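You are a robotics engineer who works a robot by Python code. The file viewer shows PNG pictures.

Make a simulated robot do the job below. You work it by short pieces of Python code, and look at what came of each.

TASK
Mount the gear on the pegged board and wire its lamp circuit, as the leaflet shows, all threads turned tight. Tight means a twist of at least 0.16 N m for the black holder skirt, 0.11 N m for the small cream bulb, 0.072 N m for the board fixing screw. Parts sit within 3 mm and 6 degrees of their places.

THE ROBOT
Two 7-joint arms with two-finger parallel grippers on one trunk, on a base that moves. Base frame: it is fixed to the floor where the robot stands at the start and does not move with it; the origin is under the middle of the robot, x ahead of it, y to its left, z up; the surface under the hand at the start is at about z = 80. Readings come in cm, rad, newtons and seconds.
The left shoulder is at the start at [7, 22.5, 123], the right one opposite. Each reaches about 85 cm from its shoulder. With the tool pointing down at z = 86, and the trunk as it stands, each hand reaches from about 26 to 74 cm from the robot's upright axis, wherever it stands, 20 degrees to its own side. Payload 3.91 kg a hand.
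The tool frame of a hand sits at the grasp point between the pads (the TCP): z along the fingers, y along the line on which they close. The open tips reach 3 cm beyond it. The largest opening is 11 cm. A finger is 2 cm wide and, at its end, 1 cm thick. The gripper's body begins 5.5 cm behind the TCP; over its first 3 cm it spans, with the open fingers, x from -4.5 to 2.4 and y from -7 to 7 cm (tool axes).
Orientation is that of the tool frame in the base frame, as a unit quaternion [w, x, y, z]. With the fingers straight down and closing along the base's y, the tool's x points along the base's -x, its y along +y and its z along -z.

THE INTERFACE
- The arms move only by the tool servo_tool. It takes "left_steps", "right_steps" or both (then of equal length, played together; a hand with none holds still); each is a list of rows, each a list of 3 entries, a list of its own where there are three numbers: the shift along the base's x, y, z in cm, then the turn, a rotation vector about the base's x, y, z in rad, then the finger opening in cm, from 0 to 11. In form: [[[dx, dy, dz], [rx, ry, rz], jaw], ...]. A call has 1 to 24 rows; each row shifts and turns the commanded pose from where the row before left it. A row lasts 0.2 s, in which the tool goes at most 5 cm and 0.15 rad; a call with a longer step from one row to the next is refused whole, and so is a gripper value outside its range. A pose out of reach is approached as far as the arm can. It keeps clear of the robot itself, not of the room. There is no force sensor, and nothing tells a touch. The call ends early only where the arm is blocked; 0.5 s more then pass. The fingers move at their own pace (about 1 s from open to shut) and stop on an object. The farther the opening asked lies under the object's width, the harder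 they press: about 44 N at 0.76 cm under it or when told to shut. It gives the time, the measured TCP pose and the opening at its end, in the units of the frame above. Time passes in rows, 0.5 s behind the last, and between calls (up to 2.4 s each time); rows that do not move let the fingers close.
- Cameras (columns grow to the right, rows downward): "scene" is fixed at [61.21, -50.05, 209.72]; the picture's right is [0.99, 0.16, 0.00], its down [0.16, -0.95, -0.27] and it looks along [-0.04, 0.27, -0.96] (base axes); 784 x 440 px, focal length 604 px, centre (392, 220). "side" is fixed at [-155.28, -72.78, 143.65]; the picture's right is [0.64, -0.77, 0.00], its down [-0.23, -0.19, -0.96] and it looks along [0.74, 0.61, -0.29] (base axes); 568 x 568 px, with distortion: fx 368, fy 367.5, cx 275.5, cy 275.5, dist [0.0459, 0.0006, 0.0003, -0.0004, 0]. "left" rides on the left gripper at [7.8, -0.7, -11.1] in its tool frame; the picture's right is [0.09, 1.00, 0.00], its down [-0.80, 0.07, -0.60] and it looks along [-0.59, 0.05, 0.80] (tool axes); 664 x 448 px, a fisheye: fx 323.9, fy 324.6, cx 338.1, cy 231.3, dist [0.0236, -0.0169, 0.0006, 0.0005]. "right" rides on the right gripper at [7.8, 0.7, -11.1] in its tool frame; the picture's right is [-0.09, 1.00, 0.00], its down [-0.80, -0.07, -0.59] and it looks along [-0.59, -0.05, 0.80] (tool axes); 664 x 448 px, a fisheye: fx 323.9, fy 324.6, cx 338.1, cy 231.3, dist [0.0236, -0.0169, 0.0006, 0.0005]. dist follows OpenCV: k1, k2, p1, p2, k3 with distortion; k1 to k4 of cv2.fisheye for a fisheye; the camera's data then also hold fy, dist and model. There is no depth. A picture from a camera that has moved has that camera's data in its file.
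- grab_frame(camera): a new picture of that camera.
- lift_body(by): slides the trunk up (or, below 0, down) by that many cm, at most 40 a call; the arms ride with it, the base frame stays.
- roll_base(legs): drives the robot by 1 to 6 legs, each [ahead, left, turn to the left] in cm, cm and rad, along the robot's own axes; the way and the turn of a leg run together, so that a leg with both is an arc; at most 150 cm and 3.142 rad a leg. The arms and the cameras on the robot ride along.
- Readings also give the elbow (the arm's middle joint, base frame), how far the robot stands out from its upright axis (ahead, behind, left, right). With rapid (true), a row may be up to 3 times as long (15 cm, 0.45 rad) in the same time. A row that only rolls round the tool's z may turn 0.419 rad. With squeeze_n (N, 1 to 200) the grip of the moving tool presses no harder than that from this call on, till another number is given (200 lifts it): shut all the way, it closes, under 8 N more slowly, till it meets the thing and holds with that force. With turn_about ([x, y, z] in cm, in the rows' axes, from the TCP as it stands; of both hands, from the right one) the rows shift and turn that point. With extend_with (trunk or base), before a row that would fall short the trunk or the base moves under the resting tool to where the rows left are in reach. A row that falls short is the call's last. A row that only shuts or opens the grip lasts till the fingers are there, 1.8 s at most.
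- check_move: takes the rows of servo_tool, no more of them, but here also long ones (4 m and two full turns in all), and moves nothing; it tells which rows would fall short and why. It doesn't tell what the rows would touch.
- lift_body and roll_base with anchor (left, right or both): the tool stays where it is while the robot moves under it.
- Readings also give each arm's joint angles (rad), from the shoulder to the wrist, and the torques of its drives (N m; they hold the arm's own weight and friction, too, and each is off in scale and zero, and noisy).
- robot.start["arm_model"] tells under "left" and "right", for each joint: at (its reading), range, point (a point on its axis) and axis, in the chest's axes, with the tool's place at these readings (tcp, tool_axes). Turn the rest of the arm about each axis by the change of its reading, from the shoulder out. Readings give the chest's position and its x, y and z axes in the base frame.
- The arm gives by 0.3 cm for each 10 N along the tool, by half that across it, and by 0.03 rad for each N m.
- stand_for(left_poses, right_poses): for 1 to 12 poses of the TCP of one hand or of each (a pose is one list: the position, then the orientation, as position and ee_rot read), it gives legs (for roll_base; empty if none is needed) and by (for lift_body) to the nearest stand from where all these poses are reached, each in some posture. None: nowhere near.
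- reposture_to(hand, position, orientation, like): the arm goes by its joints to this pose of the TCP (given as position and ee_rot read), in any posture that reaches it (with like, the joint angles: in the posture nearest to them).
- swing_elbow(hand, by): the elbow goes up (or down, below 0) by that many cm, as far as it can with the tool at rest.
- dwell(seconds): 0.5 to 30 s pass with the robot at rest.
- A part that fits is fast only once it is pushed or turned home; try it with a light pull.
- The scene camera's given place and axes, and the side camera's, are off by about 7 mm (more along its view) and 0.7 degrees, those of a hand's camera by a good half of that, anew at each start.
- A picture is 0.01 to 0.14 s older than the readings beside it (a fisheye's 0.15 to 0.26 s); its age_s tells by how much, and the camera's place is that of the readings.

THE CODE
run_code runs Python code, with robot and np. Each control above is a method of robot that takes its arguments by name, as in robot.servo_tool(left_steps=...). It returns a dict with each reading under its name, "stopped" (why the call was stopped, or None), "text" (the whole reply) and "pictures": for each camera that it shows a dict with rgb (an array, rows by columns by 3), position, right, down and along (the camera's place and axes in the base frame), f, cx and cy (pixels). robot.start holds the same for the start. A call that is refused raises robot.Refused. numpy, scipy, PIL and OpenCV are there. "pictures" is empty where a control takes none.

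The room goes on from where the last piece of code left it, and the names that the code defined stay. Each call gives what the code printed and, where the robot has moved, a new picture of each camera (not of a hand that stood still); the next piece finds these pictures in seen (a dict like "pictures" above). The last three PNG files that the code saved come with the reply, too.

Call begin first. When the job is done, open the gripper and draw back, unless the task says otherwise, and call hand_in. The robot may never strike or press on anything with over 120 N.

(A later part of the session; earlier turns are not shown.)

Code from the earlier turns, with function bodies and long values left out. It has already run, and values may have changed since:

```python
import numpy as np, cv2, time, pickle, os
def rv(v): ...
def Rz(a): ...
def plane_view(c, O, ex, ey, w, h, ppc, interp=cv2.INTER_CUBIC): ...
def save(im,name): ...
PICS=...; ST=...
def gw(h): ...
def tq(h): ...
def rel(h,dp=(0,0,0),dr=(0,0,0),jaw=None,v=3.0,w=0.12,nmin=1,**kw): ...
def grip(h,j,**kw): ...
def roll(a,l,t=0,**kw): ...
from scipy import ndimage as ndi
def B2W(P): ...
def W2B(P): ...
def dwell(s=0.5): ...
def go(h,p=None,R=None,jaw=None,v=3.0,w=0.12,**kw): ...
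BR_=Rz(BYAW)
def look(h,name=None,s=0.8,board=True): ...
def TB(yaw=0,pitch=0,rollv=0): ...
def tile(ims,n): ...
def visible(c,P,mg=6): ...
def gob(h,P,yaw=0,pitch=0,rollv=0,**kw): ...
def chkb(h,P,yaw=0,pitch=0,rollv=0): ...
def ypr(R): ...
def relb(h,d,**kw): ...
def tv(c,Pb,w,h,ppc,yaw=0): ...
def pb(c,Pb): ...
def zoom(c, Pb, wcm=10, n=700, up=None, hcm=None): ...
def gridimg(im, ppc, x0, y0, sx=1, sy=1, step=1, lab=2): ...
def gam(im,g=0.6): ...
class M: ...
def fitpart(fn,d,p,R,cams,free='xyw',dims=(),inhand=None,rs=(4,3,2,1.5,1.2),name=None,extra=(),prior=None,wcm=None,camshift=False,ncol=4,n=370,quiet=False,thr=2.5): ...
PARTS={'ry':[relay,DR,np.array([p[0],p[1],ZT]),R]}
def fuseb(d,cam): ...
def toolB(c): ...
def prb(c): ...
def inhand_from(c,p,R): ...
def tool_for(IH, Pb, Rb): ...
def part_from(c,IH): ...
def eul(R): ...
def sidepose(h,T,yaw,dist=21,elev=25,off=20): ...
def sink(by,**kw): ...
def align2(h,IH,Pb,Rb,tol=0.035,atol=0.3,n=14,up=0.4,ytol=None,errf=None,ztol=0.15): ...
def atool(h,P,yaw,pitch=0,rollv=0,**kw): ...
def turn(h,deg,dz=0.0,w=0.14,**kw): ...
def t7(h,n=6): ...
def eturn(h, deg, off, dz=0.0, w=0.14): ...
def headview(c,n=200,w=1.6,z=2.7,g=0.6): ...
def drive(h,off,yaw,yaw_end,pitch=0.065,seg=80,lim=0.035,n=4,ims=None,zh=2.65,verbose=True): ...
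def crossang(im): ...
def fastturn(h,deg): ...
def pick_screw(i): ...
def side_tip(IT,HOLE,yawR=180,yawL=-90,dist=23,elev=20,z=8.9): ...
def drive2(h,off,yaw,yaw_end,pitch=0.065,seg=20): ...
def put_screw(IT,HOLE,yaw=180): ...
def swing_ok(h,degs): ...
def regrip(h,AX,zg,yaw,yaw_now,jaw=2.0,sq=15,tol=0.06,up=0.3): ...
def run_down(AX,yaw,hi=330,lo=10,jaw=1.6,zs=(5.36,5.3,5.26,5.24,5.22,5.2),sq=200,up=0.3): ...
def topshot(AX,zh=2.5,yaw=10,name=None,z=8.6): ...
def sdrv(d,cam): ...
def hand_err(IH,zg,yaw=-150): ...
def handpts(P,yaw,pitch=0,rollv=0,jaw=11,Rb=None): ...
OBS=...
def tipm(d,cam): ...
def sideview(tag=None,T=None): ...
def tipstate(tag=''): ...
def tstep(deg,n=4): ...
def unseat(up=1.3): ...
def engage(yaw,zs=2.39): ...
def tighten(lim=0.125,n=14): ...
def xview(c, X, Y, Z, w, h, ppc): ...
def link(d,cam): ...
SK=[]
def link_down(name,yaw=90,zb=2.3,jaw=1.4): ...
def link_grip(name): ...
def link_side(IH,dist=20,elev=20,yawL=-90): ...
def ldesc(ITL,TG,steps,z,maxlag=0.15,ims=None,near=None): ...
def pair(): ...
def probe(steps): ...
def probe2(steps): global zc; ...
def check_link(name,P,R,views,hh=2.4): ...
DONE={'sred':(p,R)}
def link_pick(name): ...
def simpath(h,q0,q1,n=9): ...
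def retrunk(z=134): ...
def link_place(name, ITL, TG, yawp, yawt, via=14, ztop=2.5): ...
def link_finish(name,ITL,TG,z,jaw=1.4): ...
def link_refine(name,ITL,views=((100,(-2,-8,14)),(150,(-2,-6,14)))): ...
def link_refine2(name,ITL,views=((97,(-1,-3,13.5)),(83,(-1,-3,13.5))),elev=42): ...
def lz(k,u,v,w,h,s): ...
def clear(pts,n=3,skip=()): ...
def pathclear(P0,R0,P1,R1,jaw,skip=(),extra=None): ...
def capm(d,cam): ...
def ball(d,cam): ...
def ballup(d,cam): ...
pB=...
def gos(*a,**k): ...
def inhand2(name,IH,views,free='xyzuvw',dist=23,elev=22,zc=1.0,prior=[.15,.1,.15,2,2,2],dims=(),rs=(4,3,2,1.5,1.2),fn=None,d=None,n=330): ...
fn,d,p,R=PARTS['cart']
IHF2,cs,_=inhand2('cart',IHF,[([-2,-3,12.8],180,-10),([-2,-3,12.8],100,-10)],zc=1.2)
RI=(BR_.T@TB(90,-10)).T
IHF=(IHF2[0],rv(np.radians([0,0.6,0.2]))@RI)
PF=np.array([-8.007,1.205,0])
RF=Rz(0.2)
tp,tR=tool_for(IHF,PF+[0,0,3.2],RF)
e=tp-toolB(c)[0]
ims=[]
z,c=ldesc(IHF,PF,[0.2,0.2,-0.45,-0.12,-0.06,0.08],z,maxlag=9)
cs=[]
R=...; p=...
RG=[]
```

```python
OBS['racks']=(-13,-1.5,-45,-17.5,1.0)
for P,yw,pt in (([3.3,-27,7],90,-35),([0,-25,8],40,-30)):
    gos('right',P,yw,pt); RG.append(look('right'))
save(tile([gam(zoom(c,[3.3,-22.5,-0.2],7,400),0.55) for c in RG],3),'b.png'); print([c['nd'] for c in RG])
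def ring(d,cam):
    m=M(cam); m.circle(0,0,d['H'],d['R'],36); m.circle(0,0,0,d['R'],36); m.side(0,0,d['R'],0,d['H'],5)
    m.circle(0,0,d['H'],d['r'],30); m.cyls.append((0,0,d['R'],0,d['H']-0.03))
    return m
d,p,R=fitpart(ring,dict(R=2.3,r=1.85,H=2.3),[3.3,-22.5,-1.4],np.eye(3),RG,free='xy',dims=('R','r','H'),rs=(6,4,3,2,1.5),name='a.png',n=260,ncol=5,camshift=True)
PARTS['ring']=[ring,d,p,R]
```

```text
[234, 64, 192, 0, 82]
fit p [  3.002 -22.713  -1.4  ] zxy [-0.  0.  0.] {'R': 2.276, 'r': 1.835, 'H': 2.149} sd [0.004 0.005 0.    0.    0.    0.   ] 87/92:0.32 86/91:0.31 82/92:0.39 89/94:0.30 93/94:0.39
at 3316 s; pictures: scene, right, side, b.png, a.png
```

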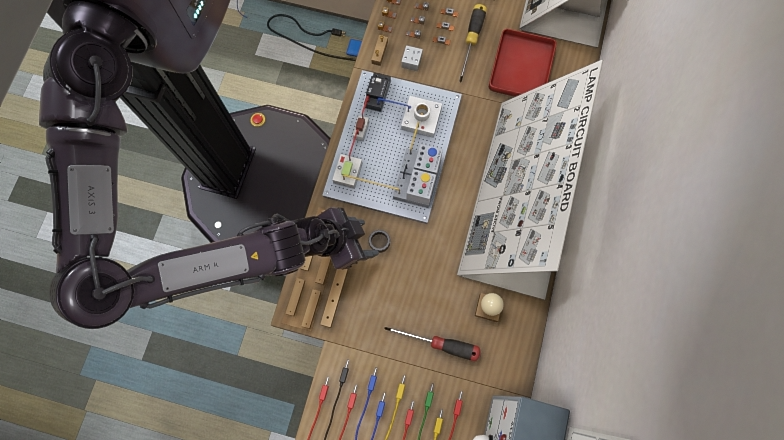

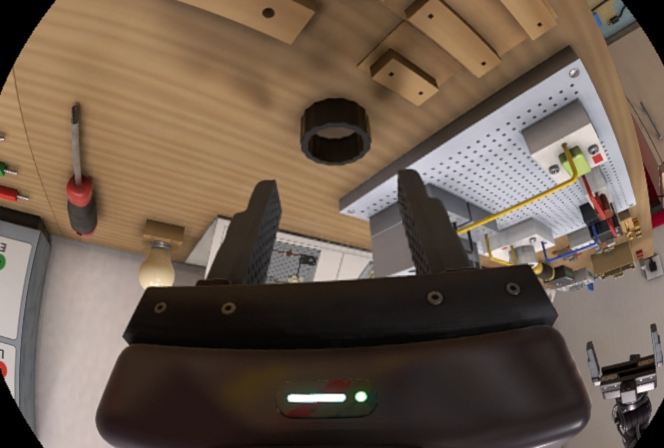

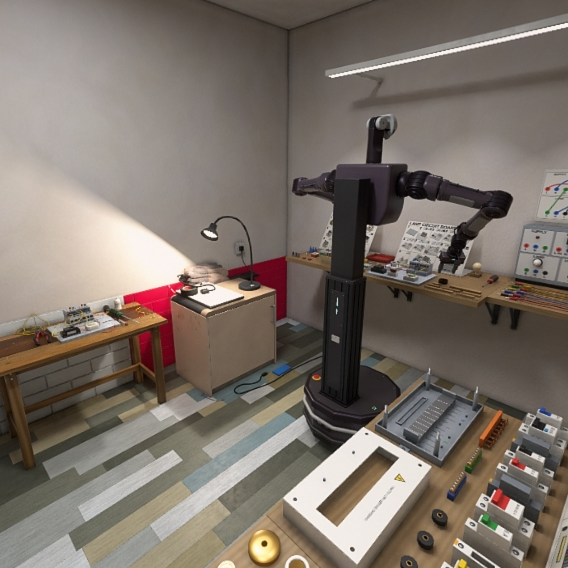

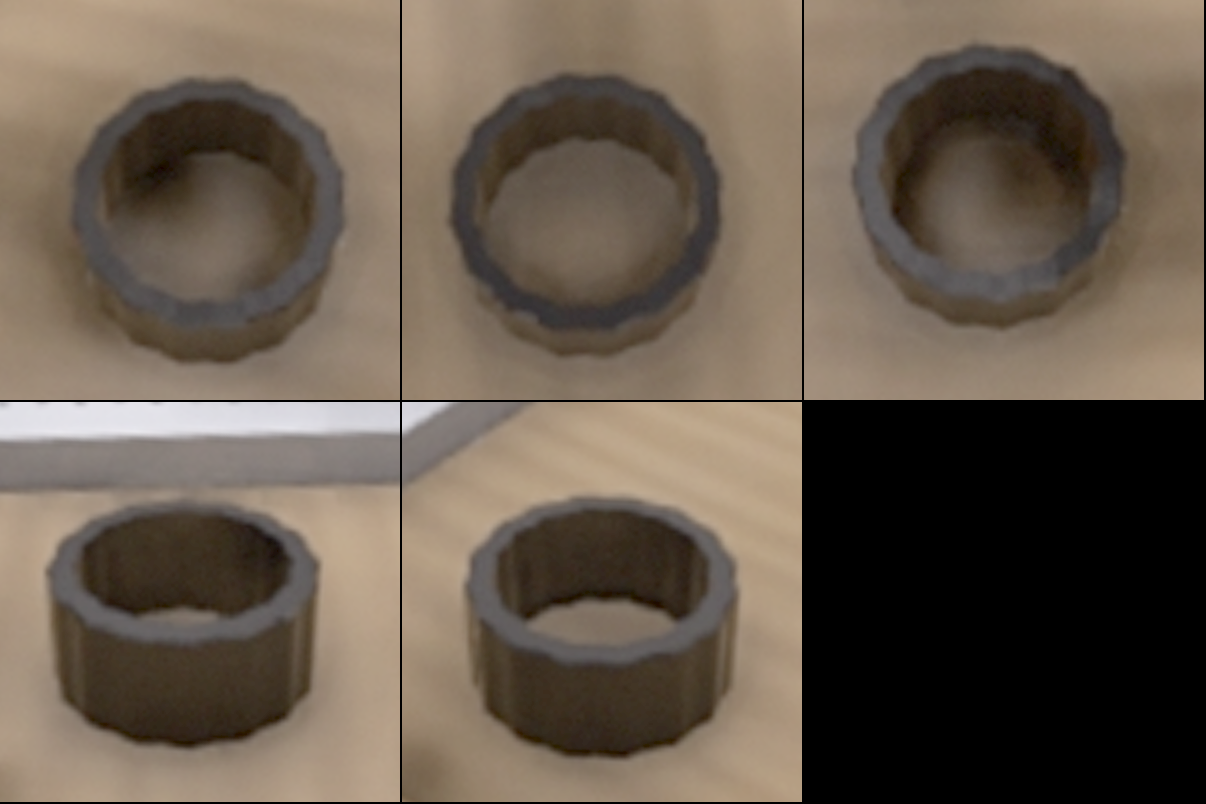

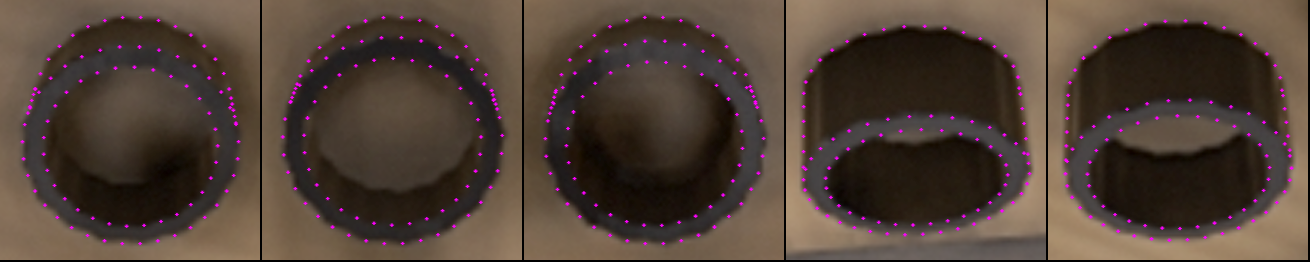

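```python
def facet(cs,p,R=2.28,H=2.15):
    out=[]
    for c in cs:
        an=np.radians(np.arange(0,360,2.)); rr=np.arange(R-0.25,R+0.25,0.01)
        P=p+np.stack([rr[None]*np.cos(an)[:,None],rr[None]*np.sin(an)[:,None],H+0*an[:,None]*rr[None]],-1)
        uv=pb(c,P); g=ndi.map_coordinates(c['rgb'].astype(float).mean(2),[uv[...,1],uv[...,0]],order=1)
        cam=W2B(c['position'])-p; far=np.cos(an-np.arctan2(cam[1],cam[0]))<-0.2
        lo=g[:,:5].mean(1,keepdims=True); hi=g[:,-5:].mean(1,keepdims=True); r=np.clip((hi-g)/(hi-lo+1e-6),0,1).sum(1)*0.01
        r=r-ndi.gaussian_filter1d(r,6,mode='wrap')
        out.append([(n,round(float(abs(np.mean(r[far]*np.exp(-1j*n*an[far])))*2),3),round(float(np.degrees(-np.angle(np.mean(r[far]*np.exp(-1j*n*an[far]))))/n%(360/n)),1)) for n in (12,14,16,18)])
    return out
for o in facet(RG[:3],p): print(o)
```

```text
[(12, 0.003, 11.8), (14, 0.007, 24.1), (16, 0.033, 22.4), (18, 0.005, 18.9)]
[(12, 0.008, 17.5), (14, 0.007, 15.9), (16, 0.032, 0.6), (18, 0.003, 12.7)]
[(12, 0.007, 18.3), (14, 0.011, 0.7), (16, 0.038, 1.3), (18, 0.002, 2.5)]
at 3316 s; pictures: none, as the robot has not moved
```

```python
fn,d,p,R=PARTS['ring']; yw=236.9
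gos('right',[p[0],p[1],12],130,0,jaw=5.8); gos('right',[p[0],p[1],12],yw,0); gos('right',[p[0],p[1],5],yw,0,skip=('ring',),v=1.5)
c=look('right'); _,p1,_=fitpart(fn,d,p,R,[c],free='xy',rs=(3,2,1.5)); print(c['nd']); p=(p+p1)/2
z,c=atool('right',[p[0],p[1],2.85],yw,tol=0.04,n=14)
_,p2,_=fitpart(fn,d,p,R,[c],free='xy',rs=(3,2,1.5),name='b.png',n=300); print(inhand_from(c,p2,R)[0])
grip('right',0.0,squeeze_n=25); c=look('right'); prb(c)
_,p3,_=fitpart(fn,d,p2,R,[c],free='xy',rs=(3,2,1.5)); IHG=inhand_from(c,p3,np.eye(3))
relb('right',[0,0,3],v=1); c=look('right')
_,ip,iR=fitpart(fn,d,IHG[0],IHG[1],[c],free='xyzuv',inhand='right',prior=[.05,.05,.05,.4,.4,.4],name='a.png',rs=(3,2,1.5)); print(IHG[0],gw('right'))
```

```text
fit p [  2.99  -22.711  -1.4  ] zxy [-0.  0.  0.] {} sd [0.007 0.008 0.    0.    0.    0.   ] 88/93:0.40
143
align [0.25 0.24 0.07 0.01] err [ 0.012 -0.     0.022] [-0.259  0.094  0.196] dots 112
fit p [  2.993 -22.722  -1.4  ] zxy [-0.  0.  0.] {} sd [0.007 0.007 0.    0.    0.    0.   ] 79/92:0.45
[-0.023  0.019  4.228]
right tool [  2.985 -22.723   2.819] ypr [-123.286    0.217    0.039] gw 4.49 dots 112
fit p [  2.994 -22.763  -1.4  ] zxy [-0.  0.  0.] {} sd [0.01  0.007 0.    0.    0.    0.   ] 69/79:0.48
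fit p [-0.04   0.012  4.217] zxy  {} sd [0.015 0.009 0.023 0.249 0.236 0.   ] 77/79:0.40
[-0.044  0.026  4.219] 4.49
at 3337 s; pictures: scene, right, side, b.png, a.png
```

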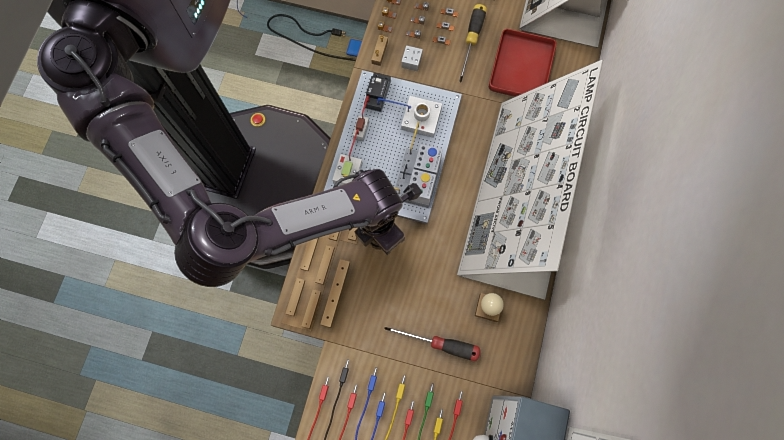

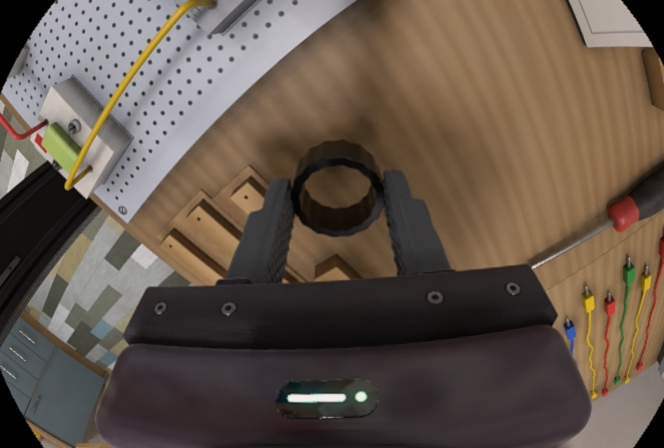

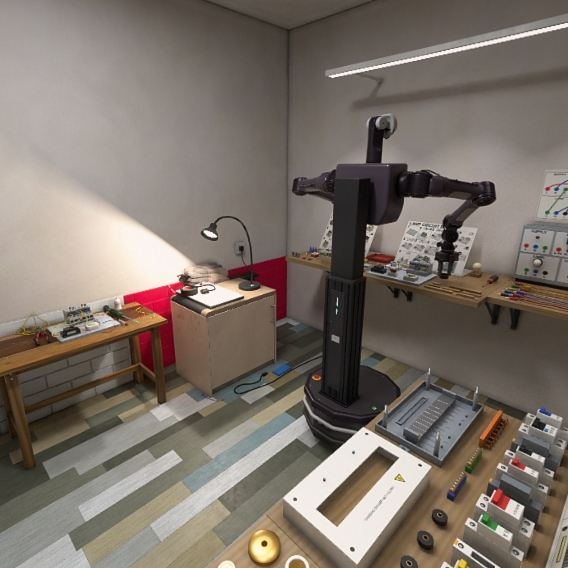

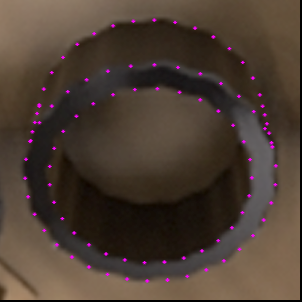

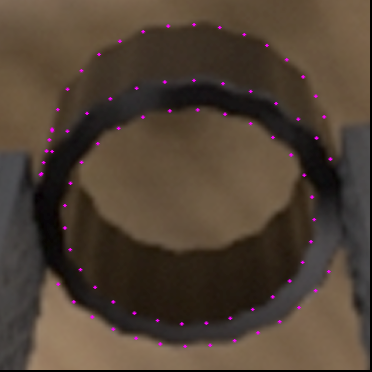

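```python
IHG=(ip,iR); del OBS['ring']
relb('right',[0,0,9],v=1.5); gos('right',[-2,-18,15],236.9); roll(1.5,9); print(W2B(np.r_[ST['robot x, y, heading'][:2],0]))
gos('left',[-4,30,19],-90,-40)
IHG2,cs,d2=inhand2('ring',IHG,[([-1,-2,13],180,0),([-1,-2,13],262,0)],free='xyzuv',zc=1.0,prior=[.1,.05,.1,1,1,1],dims=('H',),dist=24)
gos('left',[-4,30,19],-90,-40); print(IHG2[1][:,2])
for yw in (209,241): print(chkb('right',[4.52,7.59,6.5],yw)[:100])
```

```text
base [10.38, 16.51, -0.116] stopped None
[-43.006   9.605 -81.395]
fit p [-0.039 -0.     4.2  ] zxy  {'H': 2.104} sd [0.008 0.007 0.008 0.217 0.176 0.   ] 59/65:0.44 61/80:0.29 73/79:0.47
dots [163, 164] 225 change [ 0.001 -0.012 -0.017] [-0.028  0.007  0.   ]
[ 0.002 -0.003 -1.   ]
every row is in reach
every row is in reach
at 3358 s; pictures: scene, right, left, side, a.png
```

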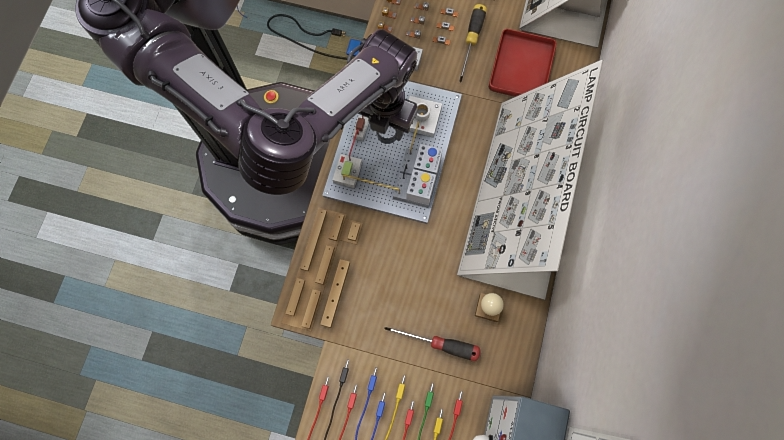

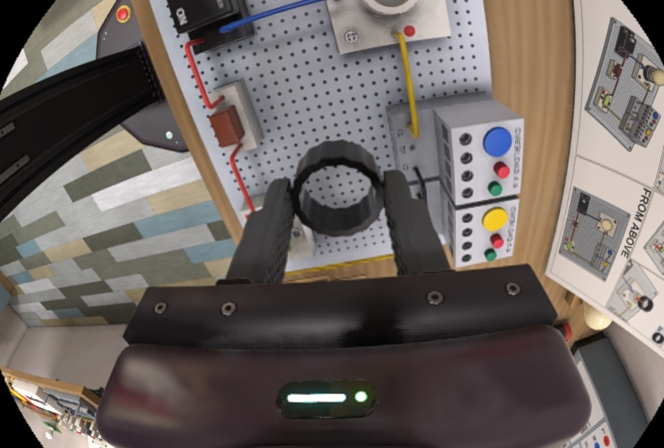

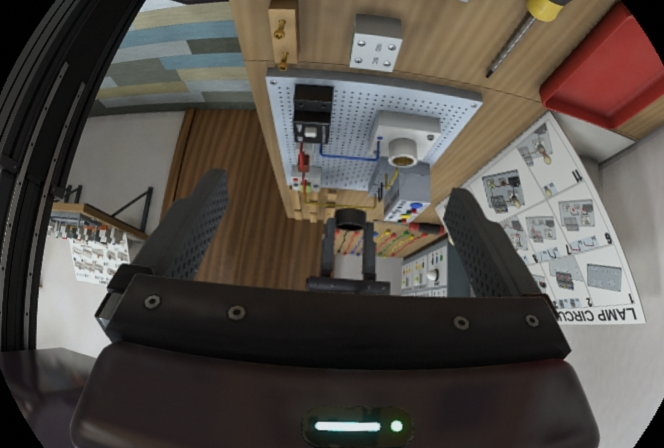

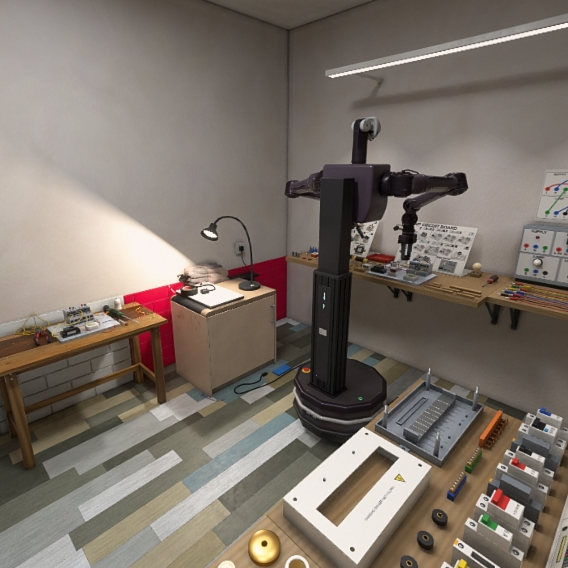

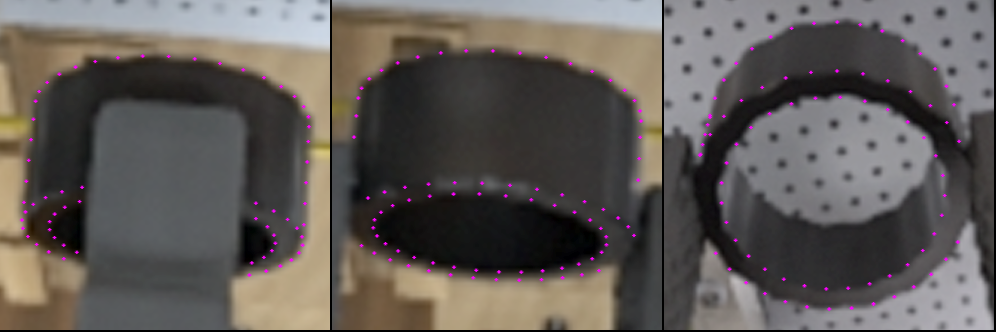

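```python
def cylm(d,cam):
    m=M(cam); m.circle(0,0,d['T'],d['r'],36); m.circle(0,0,d['T'],d['ri'],30); m.circle(0,0,2.14,d['r'],24); m.side(0,0,d['r'],2.14,d['T'],5); m.cyls.append((0,0,d['r'],2.14,d['T']-0.03)); return m
sel=[c for c in SK if visible(c,B2W(np.array([[4.5,7.6,4.5]])))[0] and np.linalg.norm(W2B(c['position'])[:2]-[4.5,7.6])<12]
dc,pH,_=fitpart(cylm,dict(T=4.55,r=1.78,ri=1.33),[4.52,7.59,0],np.eye(3),sel,free='xy',dims=('T','r','ri'),rs=(2,1.5,1.2))
HAX=np.array([pH[0],pH[1],0]); IG=(np.array([-0.04,0.0,4.2]),(BR_.T@TB(0)).T)
gos('right',[HAX[0],HAX[1],13],240); gob('right',[HAX[0],HAX[1],9.7],240,v=1.2)
gos('left',*sidepose('left',HAX+[0,0,3.5],-90,27,18,off=24),mg=4)
z,c=align2('right',IG,HAX+[0,0,4.95],Rz(240),tol=0.025,n=30,atol=0.35,ytol=1.0)
def rview(zc=4.0):
    b=look('left',s=0); return gam(zoom(b,HAX+[0,0,zc],8,260,hcm=6),0.7)
def rdesc(IH,steps,z,maxlag=0.15,ims=None):
    for s in steps:
        sink(-s); z-=s; c=look('right',s=0.5); p1,pR=part_from(c,IH)
        print('cmd z %.2f'%z,'part',np.round(p1-HAX,2),np.round(eul(pR),1),'gw',gw('right'),'tq',np.round(tq('right'),2))
        if ims is not None: ims.append(rview())
        if p1[2]-z>maxlag: print('lagging'); break
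    return z,c
ims=[]; z,c=rdesc(IG,[z-4.65,0.2,0.2,0.25,0.25,0.25,0.25,0.25,0.25,0.25],z,ims=ims); save(tile(ims,5),'a.png')
```

```text
fit p [4.53  7.581 0.   ] zxy [-0.  0.  0.] {'T': 4.563, 'r': 1.757, 'ri': 1.334} sd [0.003 0.003 0.    0.    0.    0.   ] 82/83:0.14 81/85:0.28 87/87:0.21 80/85:0.19
align [0.05 0.07 0.06 0.03 0.1  0.05 0.08 0.07 0.02] err [-0.022  0.011 -0.001] [-0.069  0.088 -0.068] dots 181
cmd z 4.65 part [0.06 0.05 4.67] [-119.9    0.     0.1] gw 4.49 tq [16.55  1.14  6.22  0.12  0.   -0.01 -0.04]
cmd z 4.45 part [0.07 0.02 4.45] [-119.9    0.     0.1] gw 4.49 tq [17.36  2.    6.11  0.01  0.06  0.02 -0.01]
cmd z 4.25 part [ 0.02 -0.03  4.26] [-119.9    0.     0.1] gw 4.49 tq [16.97  1.12  6.14  0.08  0.03  0.03  0.01]
cmd z 4.00 part [ 0.07 -0.01  3.96] [-119.9    0.     0.1] gw 4.49 tq [17.07  1.36  6.21 -0.2   0.05  0.01 -0.02]
cmd z 3.75 part [ 0.07 -0.02  3.76] [-119.9    0.     0.1] gw 4.49 tq [17.08  1.28  6.17 -0.17  0.04 -0.07  0.  ]
cmd z 3.50 part [0.06 0.02 3.5 ] [-119.9    0.     0.1] gw 4.49 tq [17.04  1.26  6.18 -0.11  0.   -0.02 -0.01]
cmd z 3.25 part [ 0.07 -0.    3.32] [-119.9   -0.     0.1] gw 4.49 tq [17.39  1.3   6.16 -0.27  0.08 -0.17  0.  ]
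cmd z 3.00 part [-0.01 -0.01  2.92] [-119.9   -0.1    0. ] gw 4.49 tq [18.92  1.06  7.18 -0.89  0.4  -0.3  -0.03]
cmd z 2.75 part [-0.01 -0.01  2.92] [-119.9   -0.1    0. ] gw 4.49 tq [16.82  1.56  5.9  -1.03  0.55 -0.43 -0.03]
lagging
at 3393 s; pictures: scene, right, left, side, a.png
```

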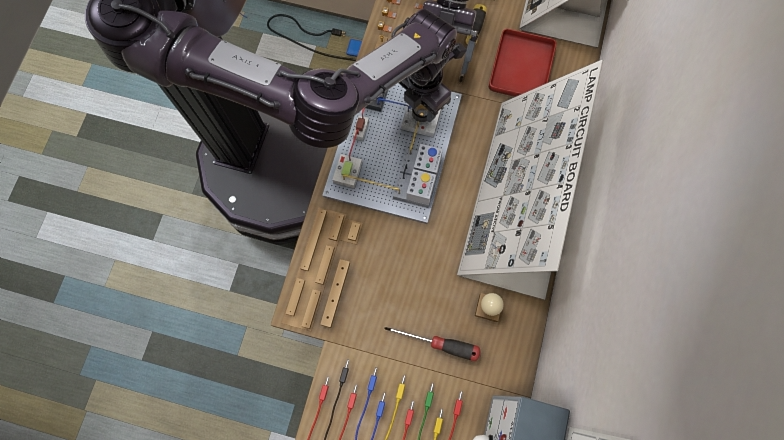

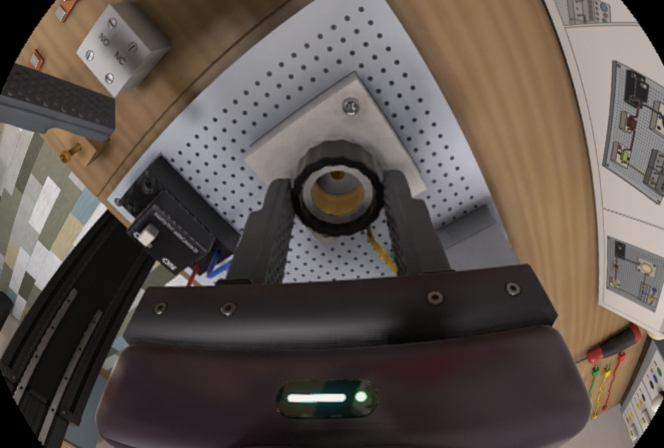

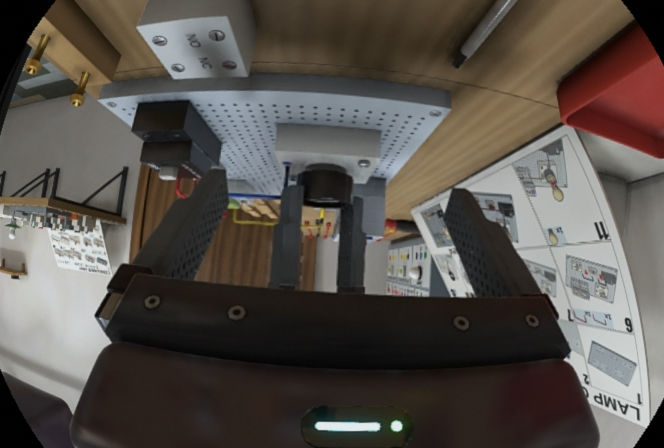

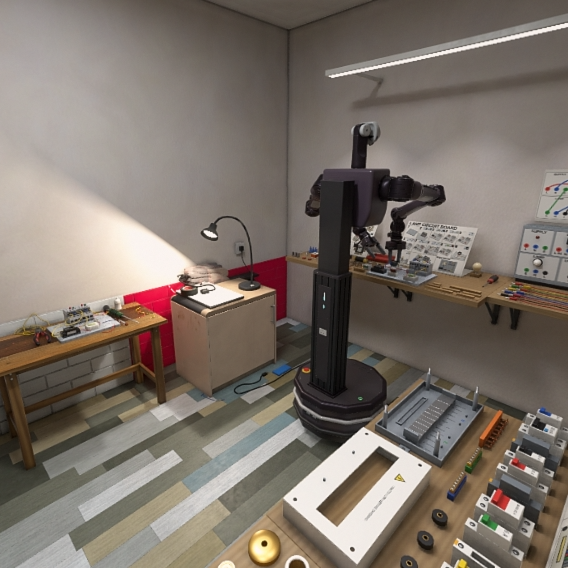

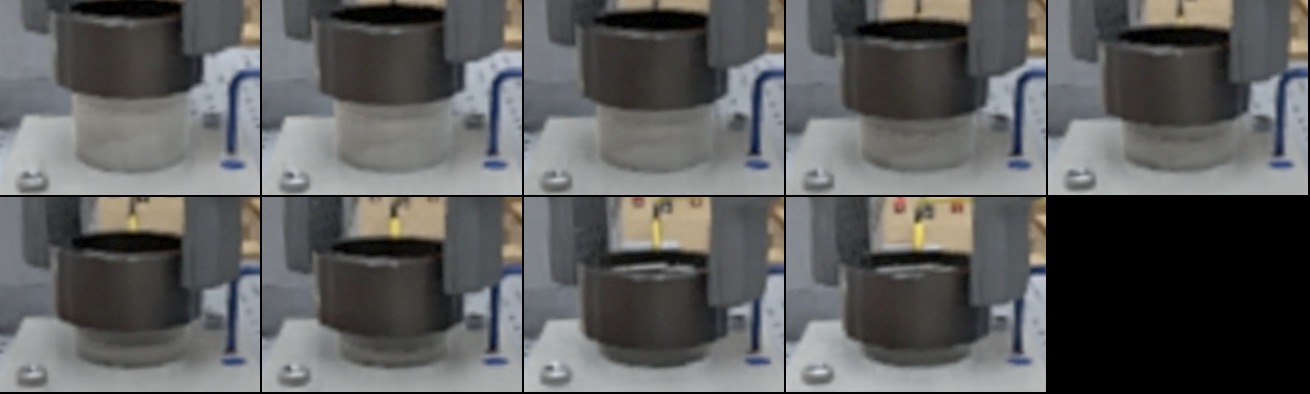

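```python
sink(0.1); YW=240.0; RLOG=[]; TOT=0
def ringz(c=None):
    b=look('left',s=0); a=c or look('right',s=0); b['occ']=[(a['P'],a['R'],a['gw'])]
    _,p,_=fitpart(ring,dict(PARTS['ring'][1],H=2.12),[HAX[0],HAX[1],RZ],np.eye(3),[b,a],free='z',rs=(3,2,1.5),quiet=True)
    return p[2]
RZ=2.92
def stroke_cw(lo=209,seg=16,lim=0.09,dz=0.0):
    global YW,TOT
    T=[]
    while YW-lo>0.5:
        a=min(seg,YW-lo); r=turn('right',-a,dz*a/360); T.append(tq('right')[6]+0.025); YW-=a; TOT+=a
        if r['stopped'] or T[-1]>lim: break
    c=look('right',s=0.5); y=ypr(c['R'])[0]%360
    assert abs(y-YW)<1.5,(y,YW)
    return T,c
def back(hi=241,sq=15,zt=None):
    global YW
    grip('right',5.15); turn('right',hi-YW); YW=hi; c=look('right',s=0.5); tp=toolB(c)[0]; e=HAX-tp; e[2]=0 if zt is None else zt-tp[2]
    assert abs(ypr(c['R'])[0]%360-YW)<1.5
    if np.linalg.norm(e[:2])>0.11: relb('right',[e[0]*0.7,e[1]*0.7,0])
    if abs(e[2])>0.08: sink(e[2])
    grip('right',0.0,squeeze_n=sq); return tp
for i in range(3):
    T,c=stroke_cw(); RZ=ringz(c); print('total',TOT,'T',np.round(T,2),'tool',toolB(c)[0],'ring z %.3f'%RZ,'gw',gw('right'),np.round(tq('right'),1))
    tp=back(zt=RZ+4.15); print('  regrip at',tp,gw('right'))
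save(rview(),'a.png')
```

```text
total 31.0 T [0.06 0.08] tool [4.557 7.594 7.1  ] ring z 2.906 gw 4.49 [18.1  1.7  6.2 -1.2  0.6 -0.8  0. ]
  regrip at [4.711 7.65  7.147] 4.51
total 63.0 T [0.06 0.04] tool [4.496 7.55  6.989] ring z 2.892 gw 4.5 [18.1  1.7  5.8 -0.3 -0.2 -0.3 -0.1]
  regrip at [4.472 7.63  7.028] 4.53
total 95.0 T [0.04 0.04] tool [4.475 7.553 7.04 ] ring z 2.864 gw 4.53 [17.4 -0.3  7.2  1.2  0.6 -0.  -0. ]
  regrip at [4.436 7.428 7.118] 4.51
at 3414 s; pictures: scene, side, a.png
```

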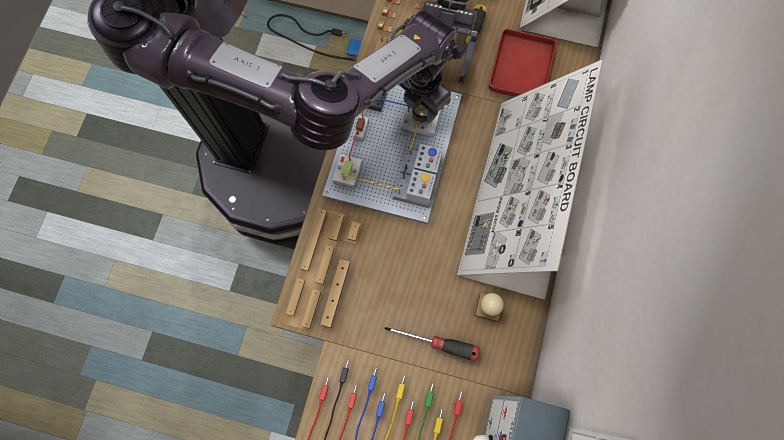

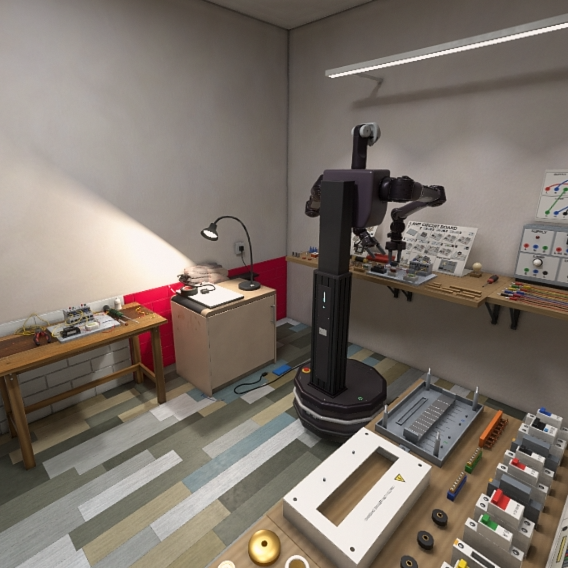

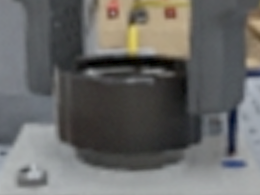

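```python
ECOR=np.zeros(3)
def back(hi=240,sq=15,zt=None):
    global YW,ECOR
    grip('right',5.15); rel('right',BR_@ECOR,[0,0,np.radians(hi-YW)],w=0.14); YW=hi; c=look('right',s=0.5); tp=toolB(c)[0]; e=HAX-tp; e[2]=zt-tp[2]
    assert abs(ypr(c['R'])[0]%360-YW)<1.5 and np.linalg.norm(e)<0.32,(ypr(c['R']),e)
    ECOR=e*[0.25,0.25,0.4]
    grip('right',0.0,squeeze_n=sq); return e
def ratchet(n,lim=0.13,sq=15):
    global RZ
    for i in range(n):
        T,c=stroke_cw(lo=210,seg=15,lim=lim); RZ=0.5*RZ+0.5*ringz(c)-0.008; RLOG.append((TOT,RZ,T))
        print('total %d'%TOT,'T',np.round(T,2),'ring z %.3f'%RZ,'gw',gw('right'),end=' ')
        if T[-1]>lim: print('twist rises'); return True
        e=back(zt=RZ+4.15,sq=sq); print('err',np.round(e,2))
    return False
done=ratchet(13); save(rview(),'a.png')
```

```text
total 126 T [-0.02  0.06  0.04] ring z 2.852 gw 4.5 err [0.05 0.08 0.1 ]
total 156 T [0.08 0.02] ring z 2.838 gw 4.54 err [ 0.07 -0.   -0.04]
total 186 T [0.04 0.04] ring z 2.822 gw 4.53 err [0.02 0.06 0.07]
total 216 T [0.06 0.04] ring z 2.809 gw 4.52 err [ 0.1  -0.04 -0.08]
total 246 T [0.06 0.08] ring z 2.792 gw 4.5 err [-0.05 -0.04 -0.02]
total 276 T [0.08 0.06] ring z 2.774 gw 4.51 err [0.   0.02 0.01]
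total 306 T [0.08 0.06] ring z 2.758 gw 4.54 err [ 0.03  0.07 -0.01]
total 336 T [0.08 0.04] ring z 2.738 gw 4.52 err [-0.03 -0.02 -0.07]
total 366 T [-0.   -0.02] ring z 2.722 gw 4.51 err [ 0.06 -0.08 -0.08]
total 396 T [0.06 0.08] ring z 2.699 gw 4.5 err [ 0.06  0.03 -0.1 ]
total 426 T [0.06 0.08] ring z 2.684 gw 4.51 err [ 0.08  0.04 -0.08]
total 456 T [0.04 0.08] ring z 2.669 gw 4.54 err [ 0.06 -0.05 -0.02]
total 486 T [0.08 0.08] ring z 2.645 gw 4.51 err [-0.01 -0.08 -0.07]
at 3493 s; pictures: scene, side, a.png
```

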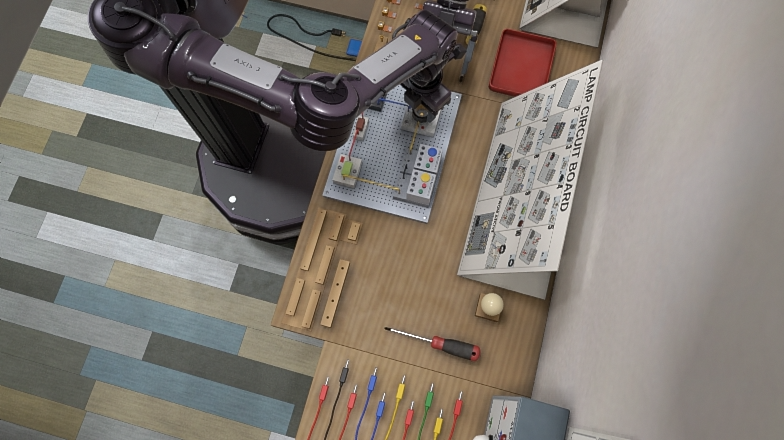

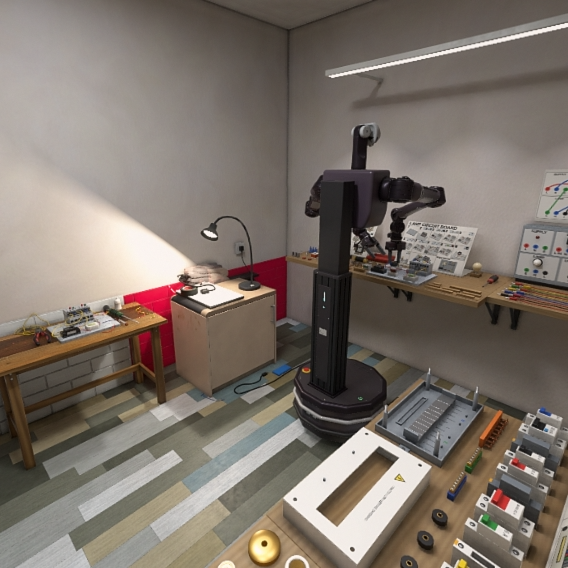

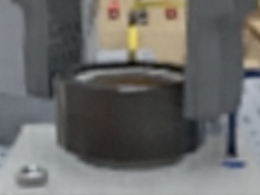

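```python
done=ratchet(16); save(rview(),'a.png')
```

```text
total 516 T [0.1  0.06] ring z 2.639 gw 4.52 err [-0.08 -0.05 -0.  ]
total 546 T [-0.08  0.06] ring z 2.623 gw 4.51 err [ 0.01  0.05 -0.02]
total 576 T [0.06 0.04] ring z 2.607 gw 4.54 err [-0.1   0.12  0.04]
total 606 T [0.06 0.06] ring z 2.596 gw 4.53 err [ 0.02  0.06 -0.07]
total 636 T [0.08 0.06] ring z 2.573 gw 4.5 err [ 0.01 -0.   -0.07]
total 666 T [0.06 0.08] ring z 2.562 gw 4.52 err [ 0.01 -0.01 -0.05]
total 696 T [0.04 0.04] ring z 2.535 gw 4.52 err [-0.02 -0.08 -0.01]
total 726 T [0.04 0.06] ring z 2.519 gw 4.51 err [ 0.04  0.1  -0.03]
total 756 T [0.08 0.06] ring z 2.497 gw 4.5 err [-0.06 -0.12 -0.08]
total 786 T [0.04 0.06] ring z 2.482 gw 4.51 err [ 0.11 -0.02  0.01]
total 816 T [0.06 0.06] ring z 2.463 gw 4.53 err [-0.03  0.01 -0.06]
total 846 T [0.06 0.04] ring z 2.443 gw 4.52 err [ 0.02  0.03 -0.06]
total 876 T [0.06 0.08] ring z 2.425 gw 4.53 err [-0.07  0.01 -0.1 ]
total 906 T [0.06 0.06] ring z 2.410 gw 4.53 err [-0.02 -0.05 -0.04]
total 936 T [0.06 0.04] ring z 2.398 gw 4.53 err [-0.    0.04  0.04]
total 966 T [-0.    0.04] ring z 2.386 gw 4.49 err [ 0.01 -0.07 -0.03]
at 3585 s; pictures: scene, right, side, a.png
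```

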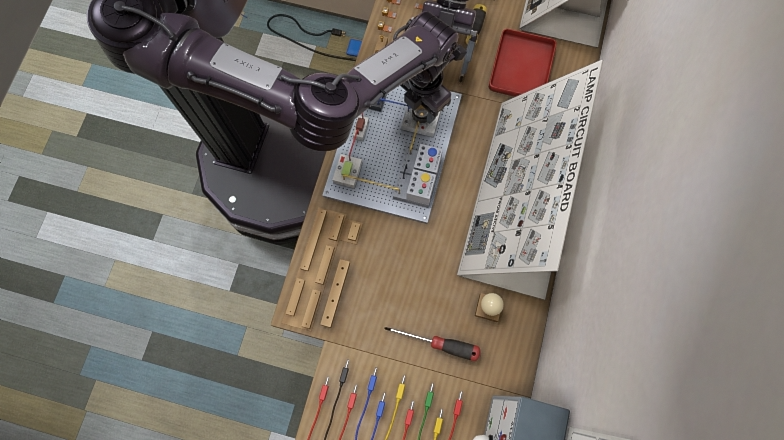

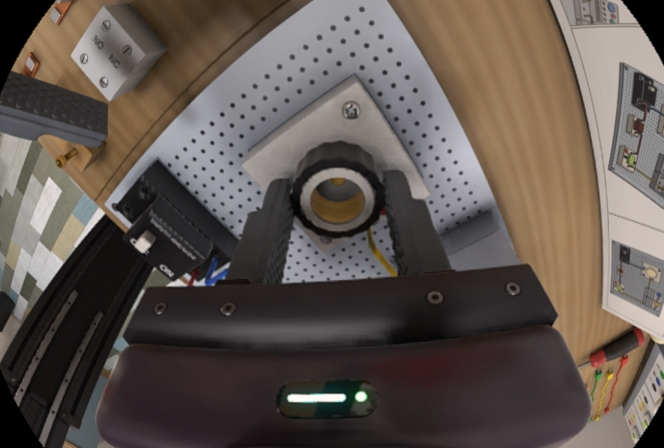

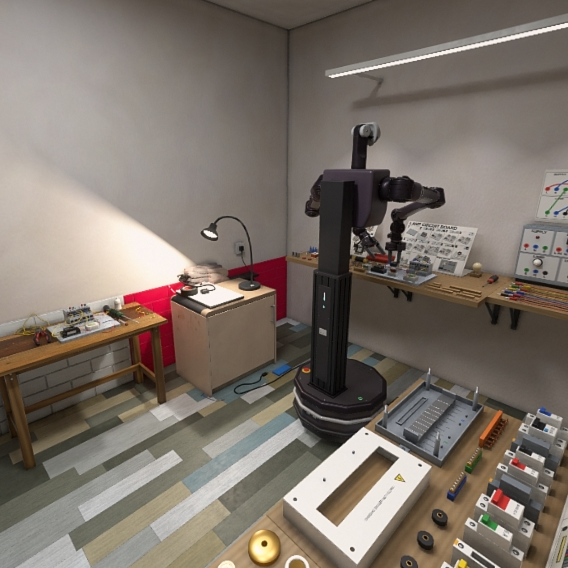

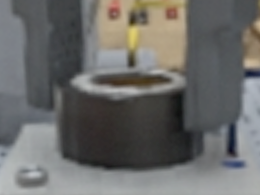

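```python
done=ratchet(18); save(rview(),'a.png')
```

```text
total 996 T [0.08 0.08] ring z 2.372 gw 4.53 err [ 0.05 -0.08 -0.05]
total 1026 T [0.06 0.04] ring z 2.364 gw 4.51 err [-0.06 -0.03  0.  ]
total 1056 T [0.08 0.11] ring z 2.355 gw 4.49 err [-0.06  0.07 -0.01]
total 1071 T [0.28] ring z 2.343 gw 4.54 twist rises
at 3604 s; pictures: scene, right, side, a.png
```

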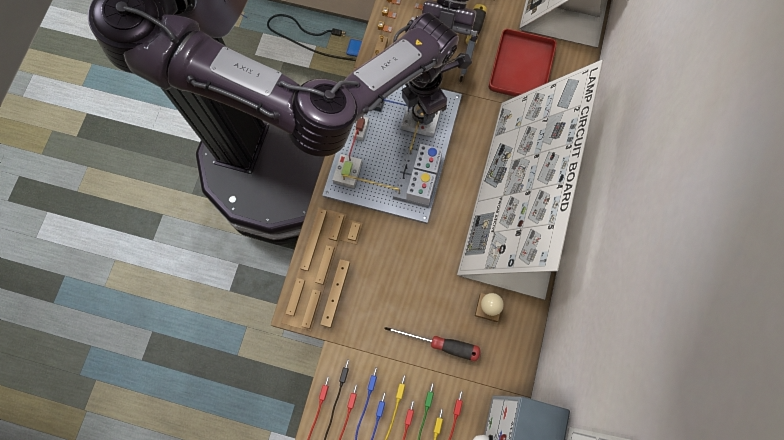

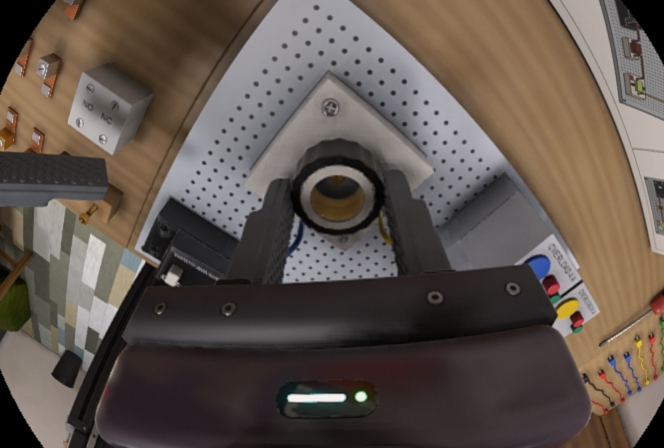

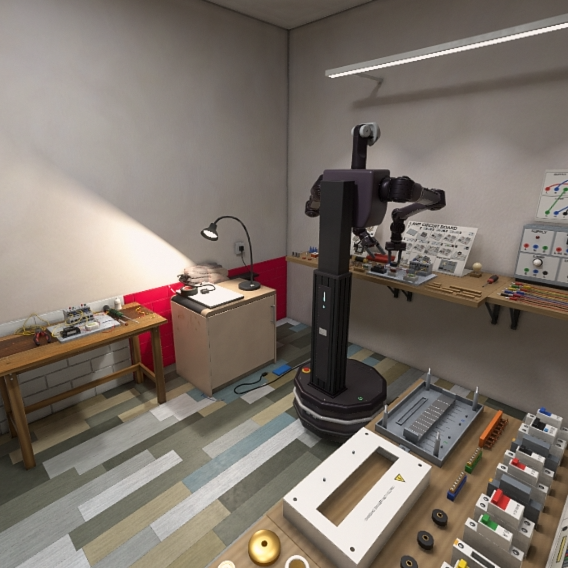

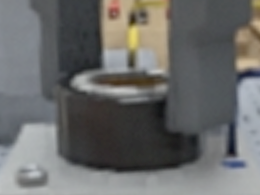

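```python
def ringang(c):
    o=facet([c],np.array([HAX[0],HAX[1],RZ]),H=0.0) if False else None
    an=np.radians(np.arange(0,360,1.5)); rr=np.arange(2.05,2.6,0.01); p=np.array([HAX[0],HAX[1],RZ])
    P=p+np.stack([rr[None]*np.cos(an)[:,None],rr[None]*np.sin(an)[:,None],0*an[:,None]*rr[None]],-1)
    uv=pb(c,P); g=ndi.map_coordinates(c['rgb'].astype(float).mean(2),[uv[...,1],uv[...,0]],order=1)
    cam=W2B(c['position'])-p; near=np.cos(an-np.arctan2(cam[1],cam[0]))>0.6
    lo=g[:,:5].mean(1,keepdims=True); hi=g[:,-5:].mean(1,keepdims=True); r=np.clip((hi-g)/(hi-lo+1e-6),0,1).sum(1)*0.01
    r=r-ndi.gaussian_filter1d(r,8,mode='wrap'); m=np.mean(r[near]*np.exp(-16j*an[near]))
    return round(float(np.degrees(-np.angle(m))/16%22.5),1),round(abs(m)*2,3)
print('rest',[round(t7('right',1)+0.025,2) for i in range(3)],ringang(look('right',s=0)))
grip('right',0.0,squeeze_n=28)
for i in range(4):
    turn('right',-3); YW-=3; TOT+=3; T0=tq('right')[6]+0.025; Tr=[t7('right',1)+0.025 for k in range(3)]; c=look('right',s=0)
    print('yaw %.1f'%(ypr(c['R'])[0]%360),'T now %.2f'%T0,'rest',np.round(Tr,2),'ring angle',ringang(c),'gw',gw('right'))
    if T0>0.36 or np.mean(Tr)>0.28: break
```

```text
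rest [0.15, 0.14, 0.15] (14.6, np.float64(0.024))
yaw 222.6 T now 0.27 rest [0.32 0.26 0.26] ring angle (11.9, np.float64(0.023)) gw 4.49
yaw 219.6 T now 0.33 rest [0.32 0.32 0.26] ring angle (9.1, np.float64(0.023)) gw 4.49
at 3610 s; pictures: scene, right, side
```

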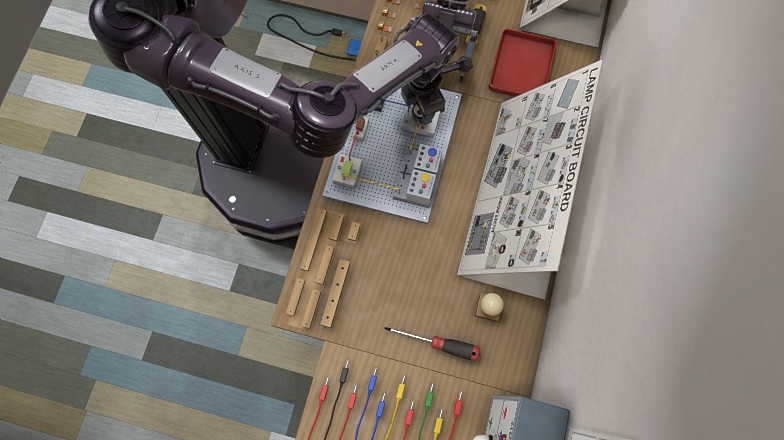

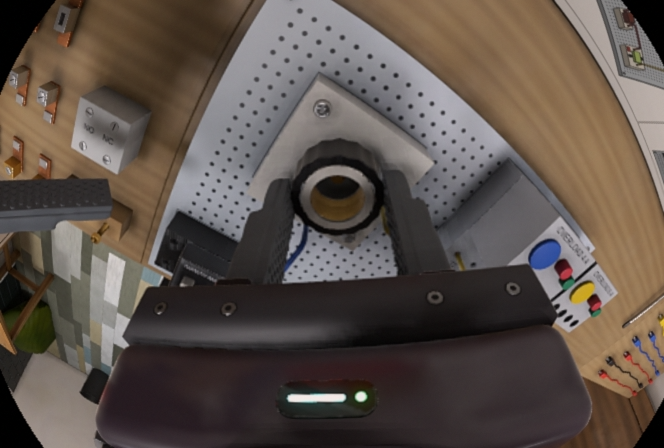

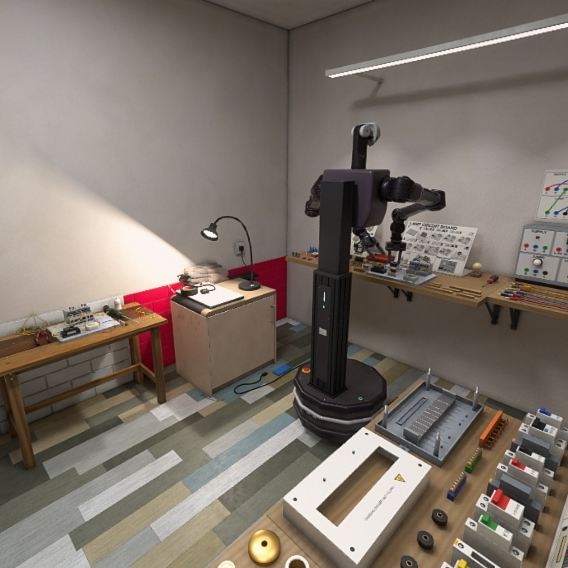

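```python
grip('right',5.15); dwell(0.5); sink(1.0); relb('right',[0,0,7],v=1.2); gos('left',[-12,40,22],-90,-40); retrunk()
OBS['hcyl']=(2.2,6.85,5.25,9.9,4.57); HS=[]
for P,yw,pt in (([HAX[0]-7.5,HAX[1]+0.6,10.5],180,0),([HAX[0]-3.5,HAX[1],11],180,0),([HAX[0],HAX[1]+4,11],90,0)):
    gos('right',P,yw,pt); HS.append(look('right'))
save(np.hstack([gridimg(gam(tv(c,HAX+[0,0,4.55],5.5,5.5,78),0.7),78,0,0,-1,-1,0.5,1) for c in HS]),'a.png')
print([np.round(W2B(c['position'])-HAX,2) for c in HS])
ims=[]
for k in ('rk3','rk4','rk6'):
    c=PICS[k]; cam=W2B(c['position']); dv=pB-cam; dv[2]=0; dv/=np.linalg.norm(dv); ex=np.cross(dv,[0,0,1])
    ims.append(gridimg(gam(plane_view(c,B2W([pB[0],pB[1],2.8]),BR_@ex,[0,0,-1],6.5,9,66),0.8),66,0,2.8,1,-1,0.5,1))
save(np.hstack(ims),'b.png')
```

```text
chest [10.87, 16.48, 133.74] None
[array([ 0.63, -0.34, 22.01]), array([ 4.65, -0.69, 22.36]), array([-0.73, -4.17, 22.42])]
at 3625 s; pictures: scene, right, left, side, a.png, b.png
```

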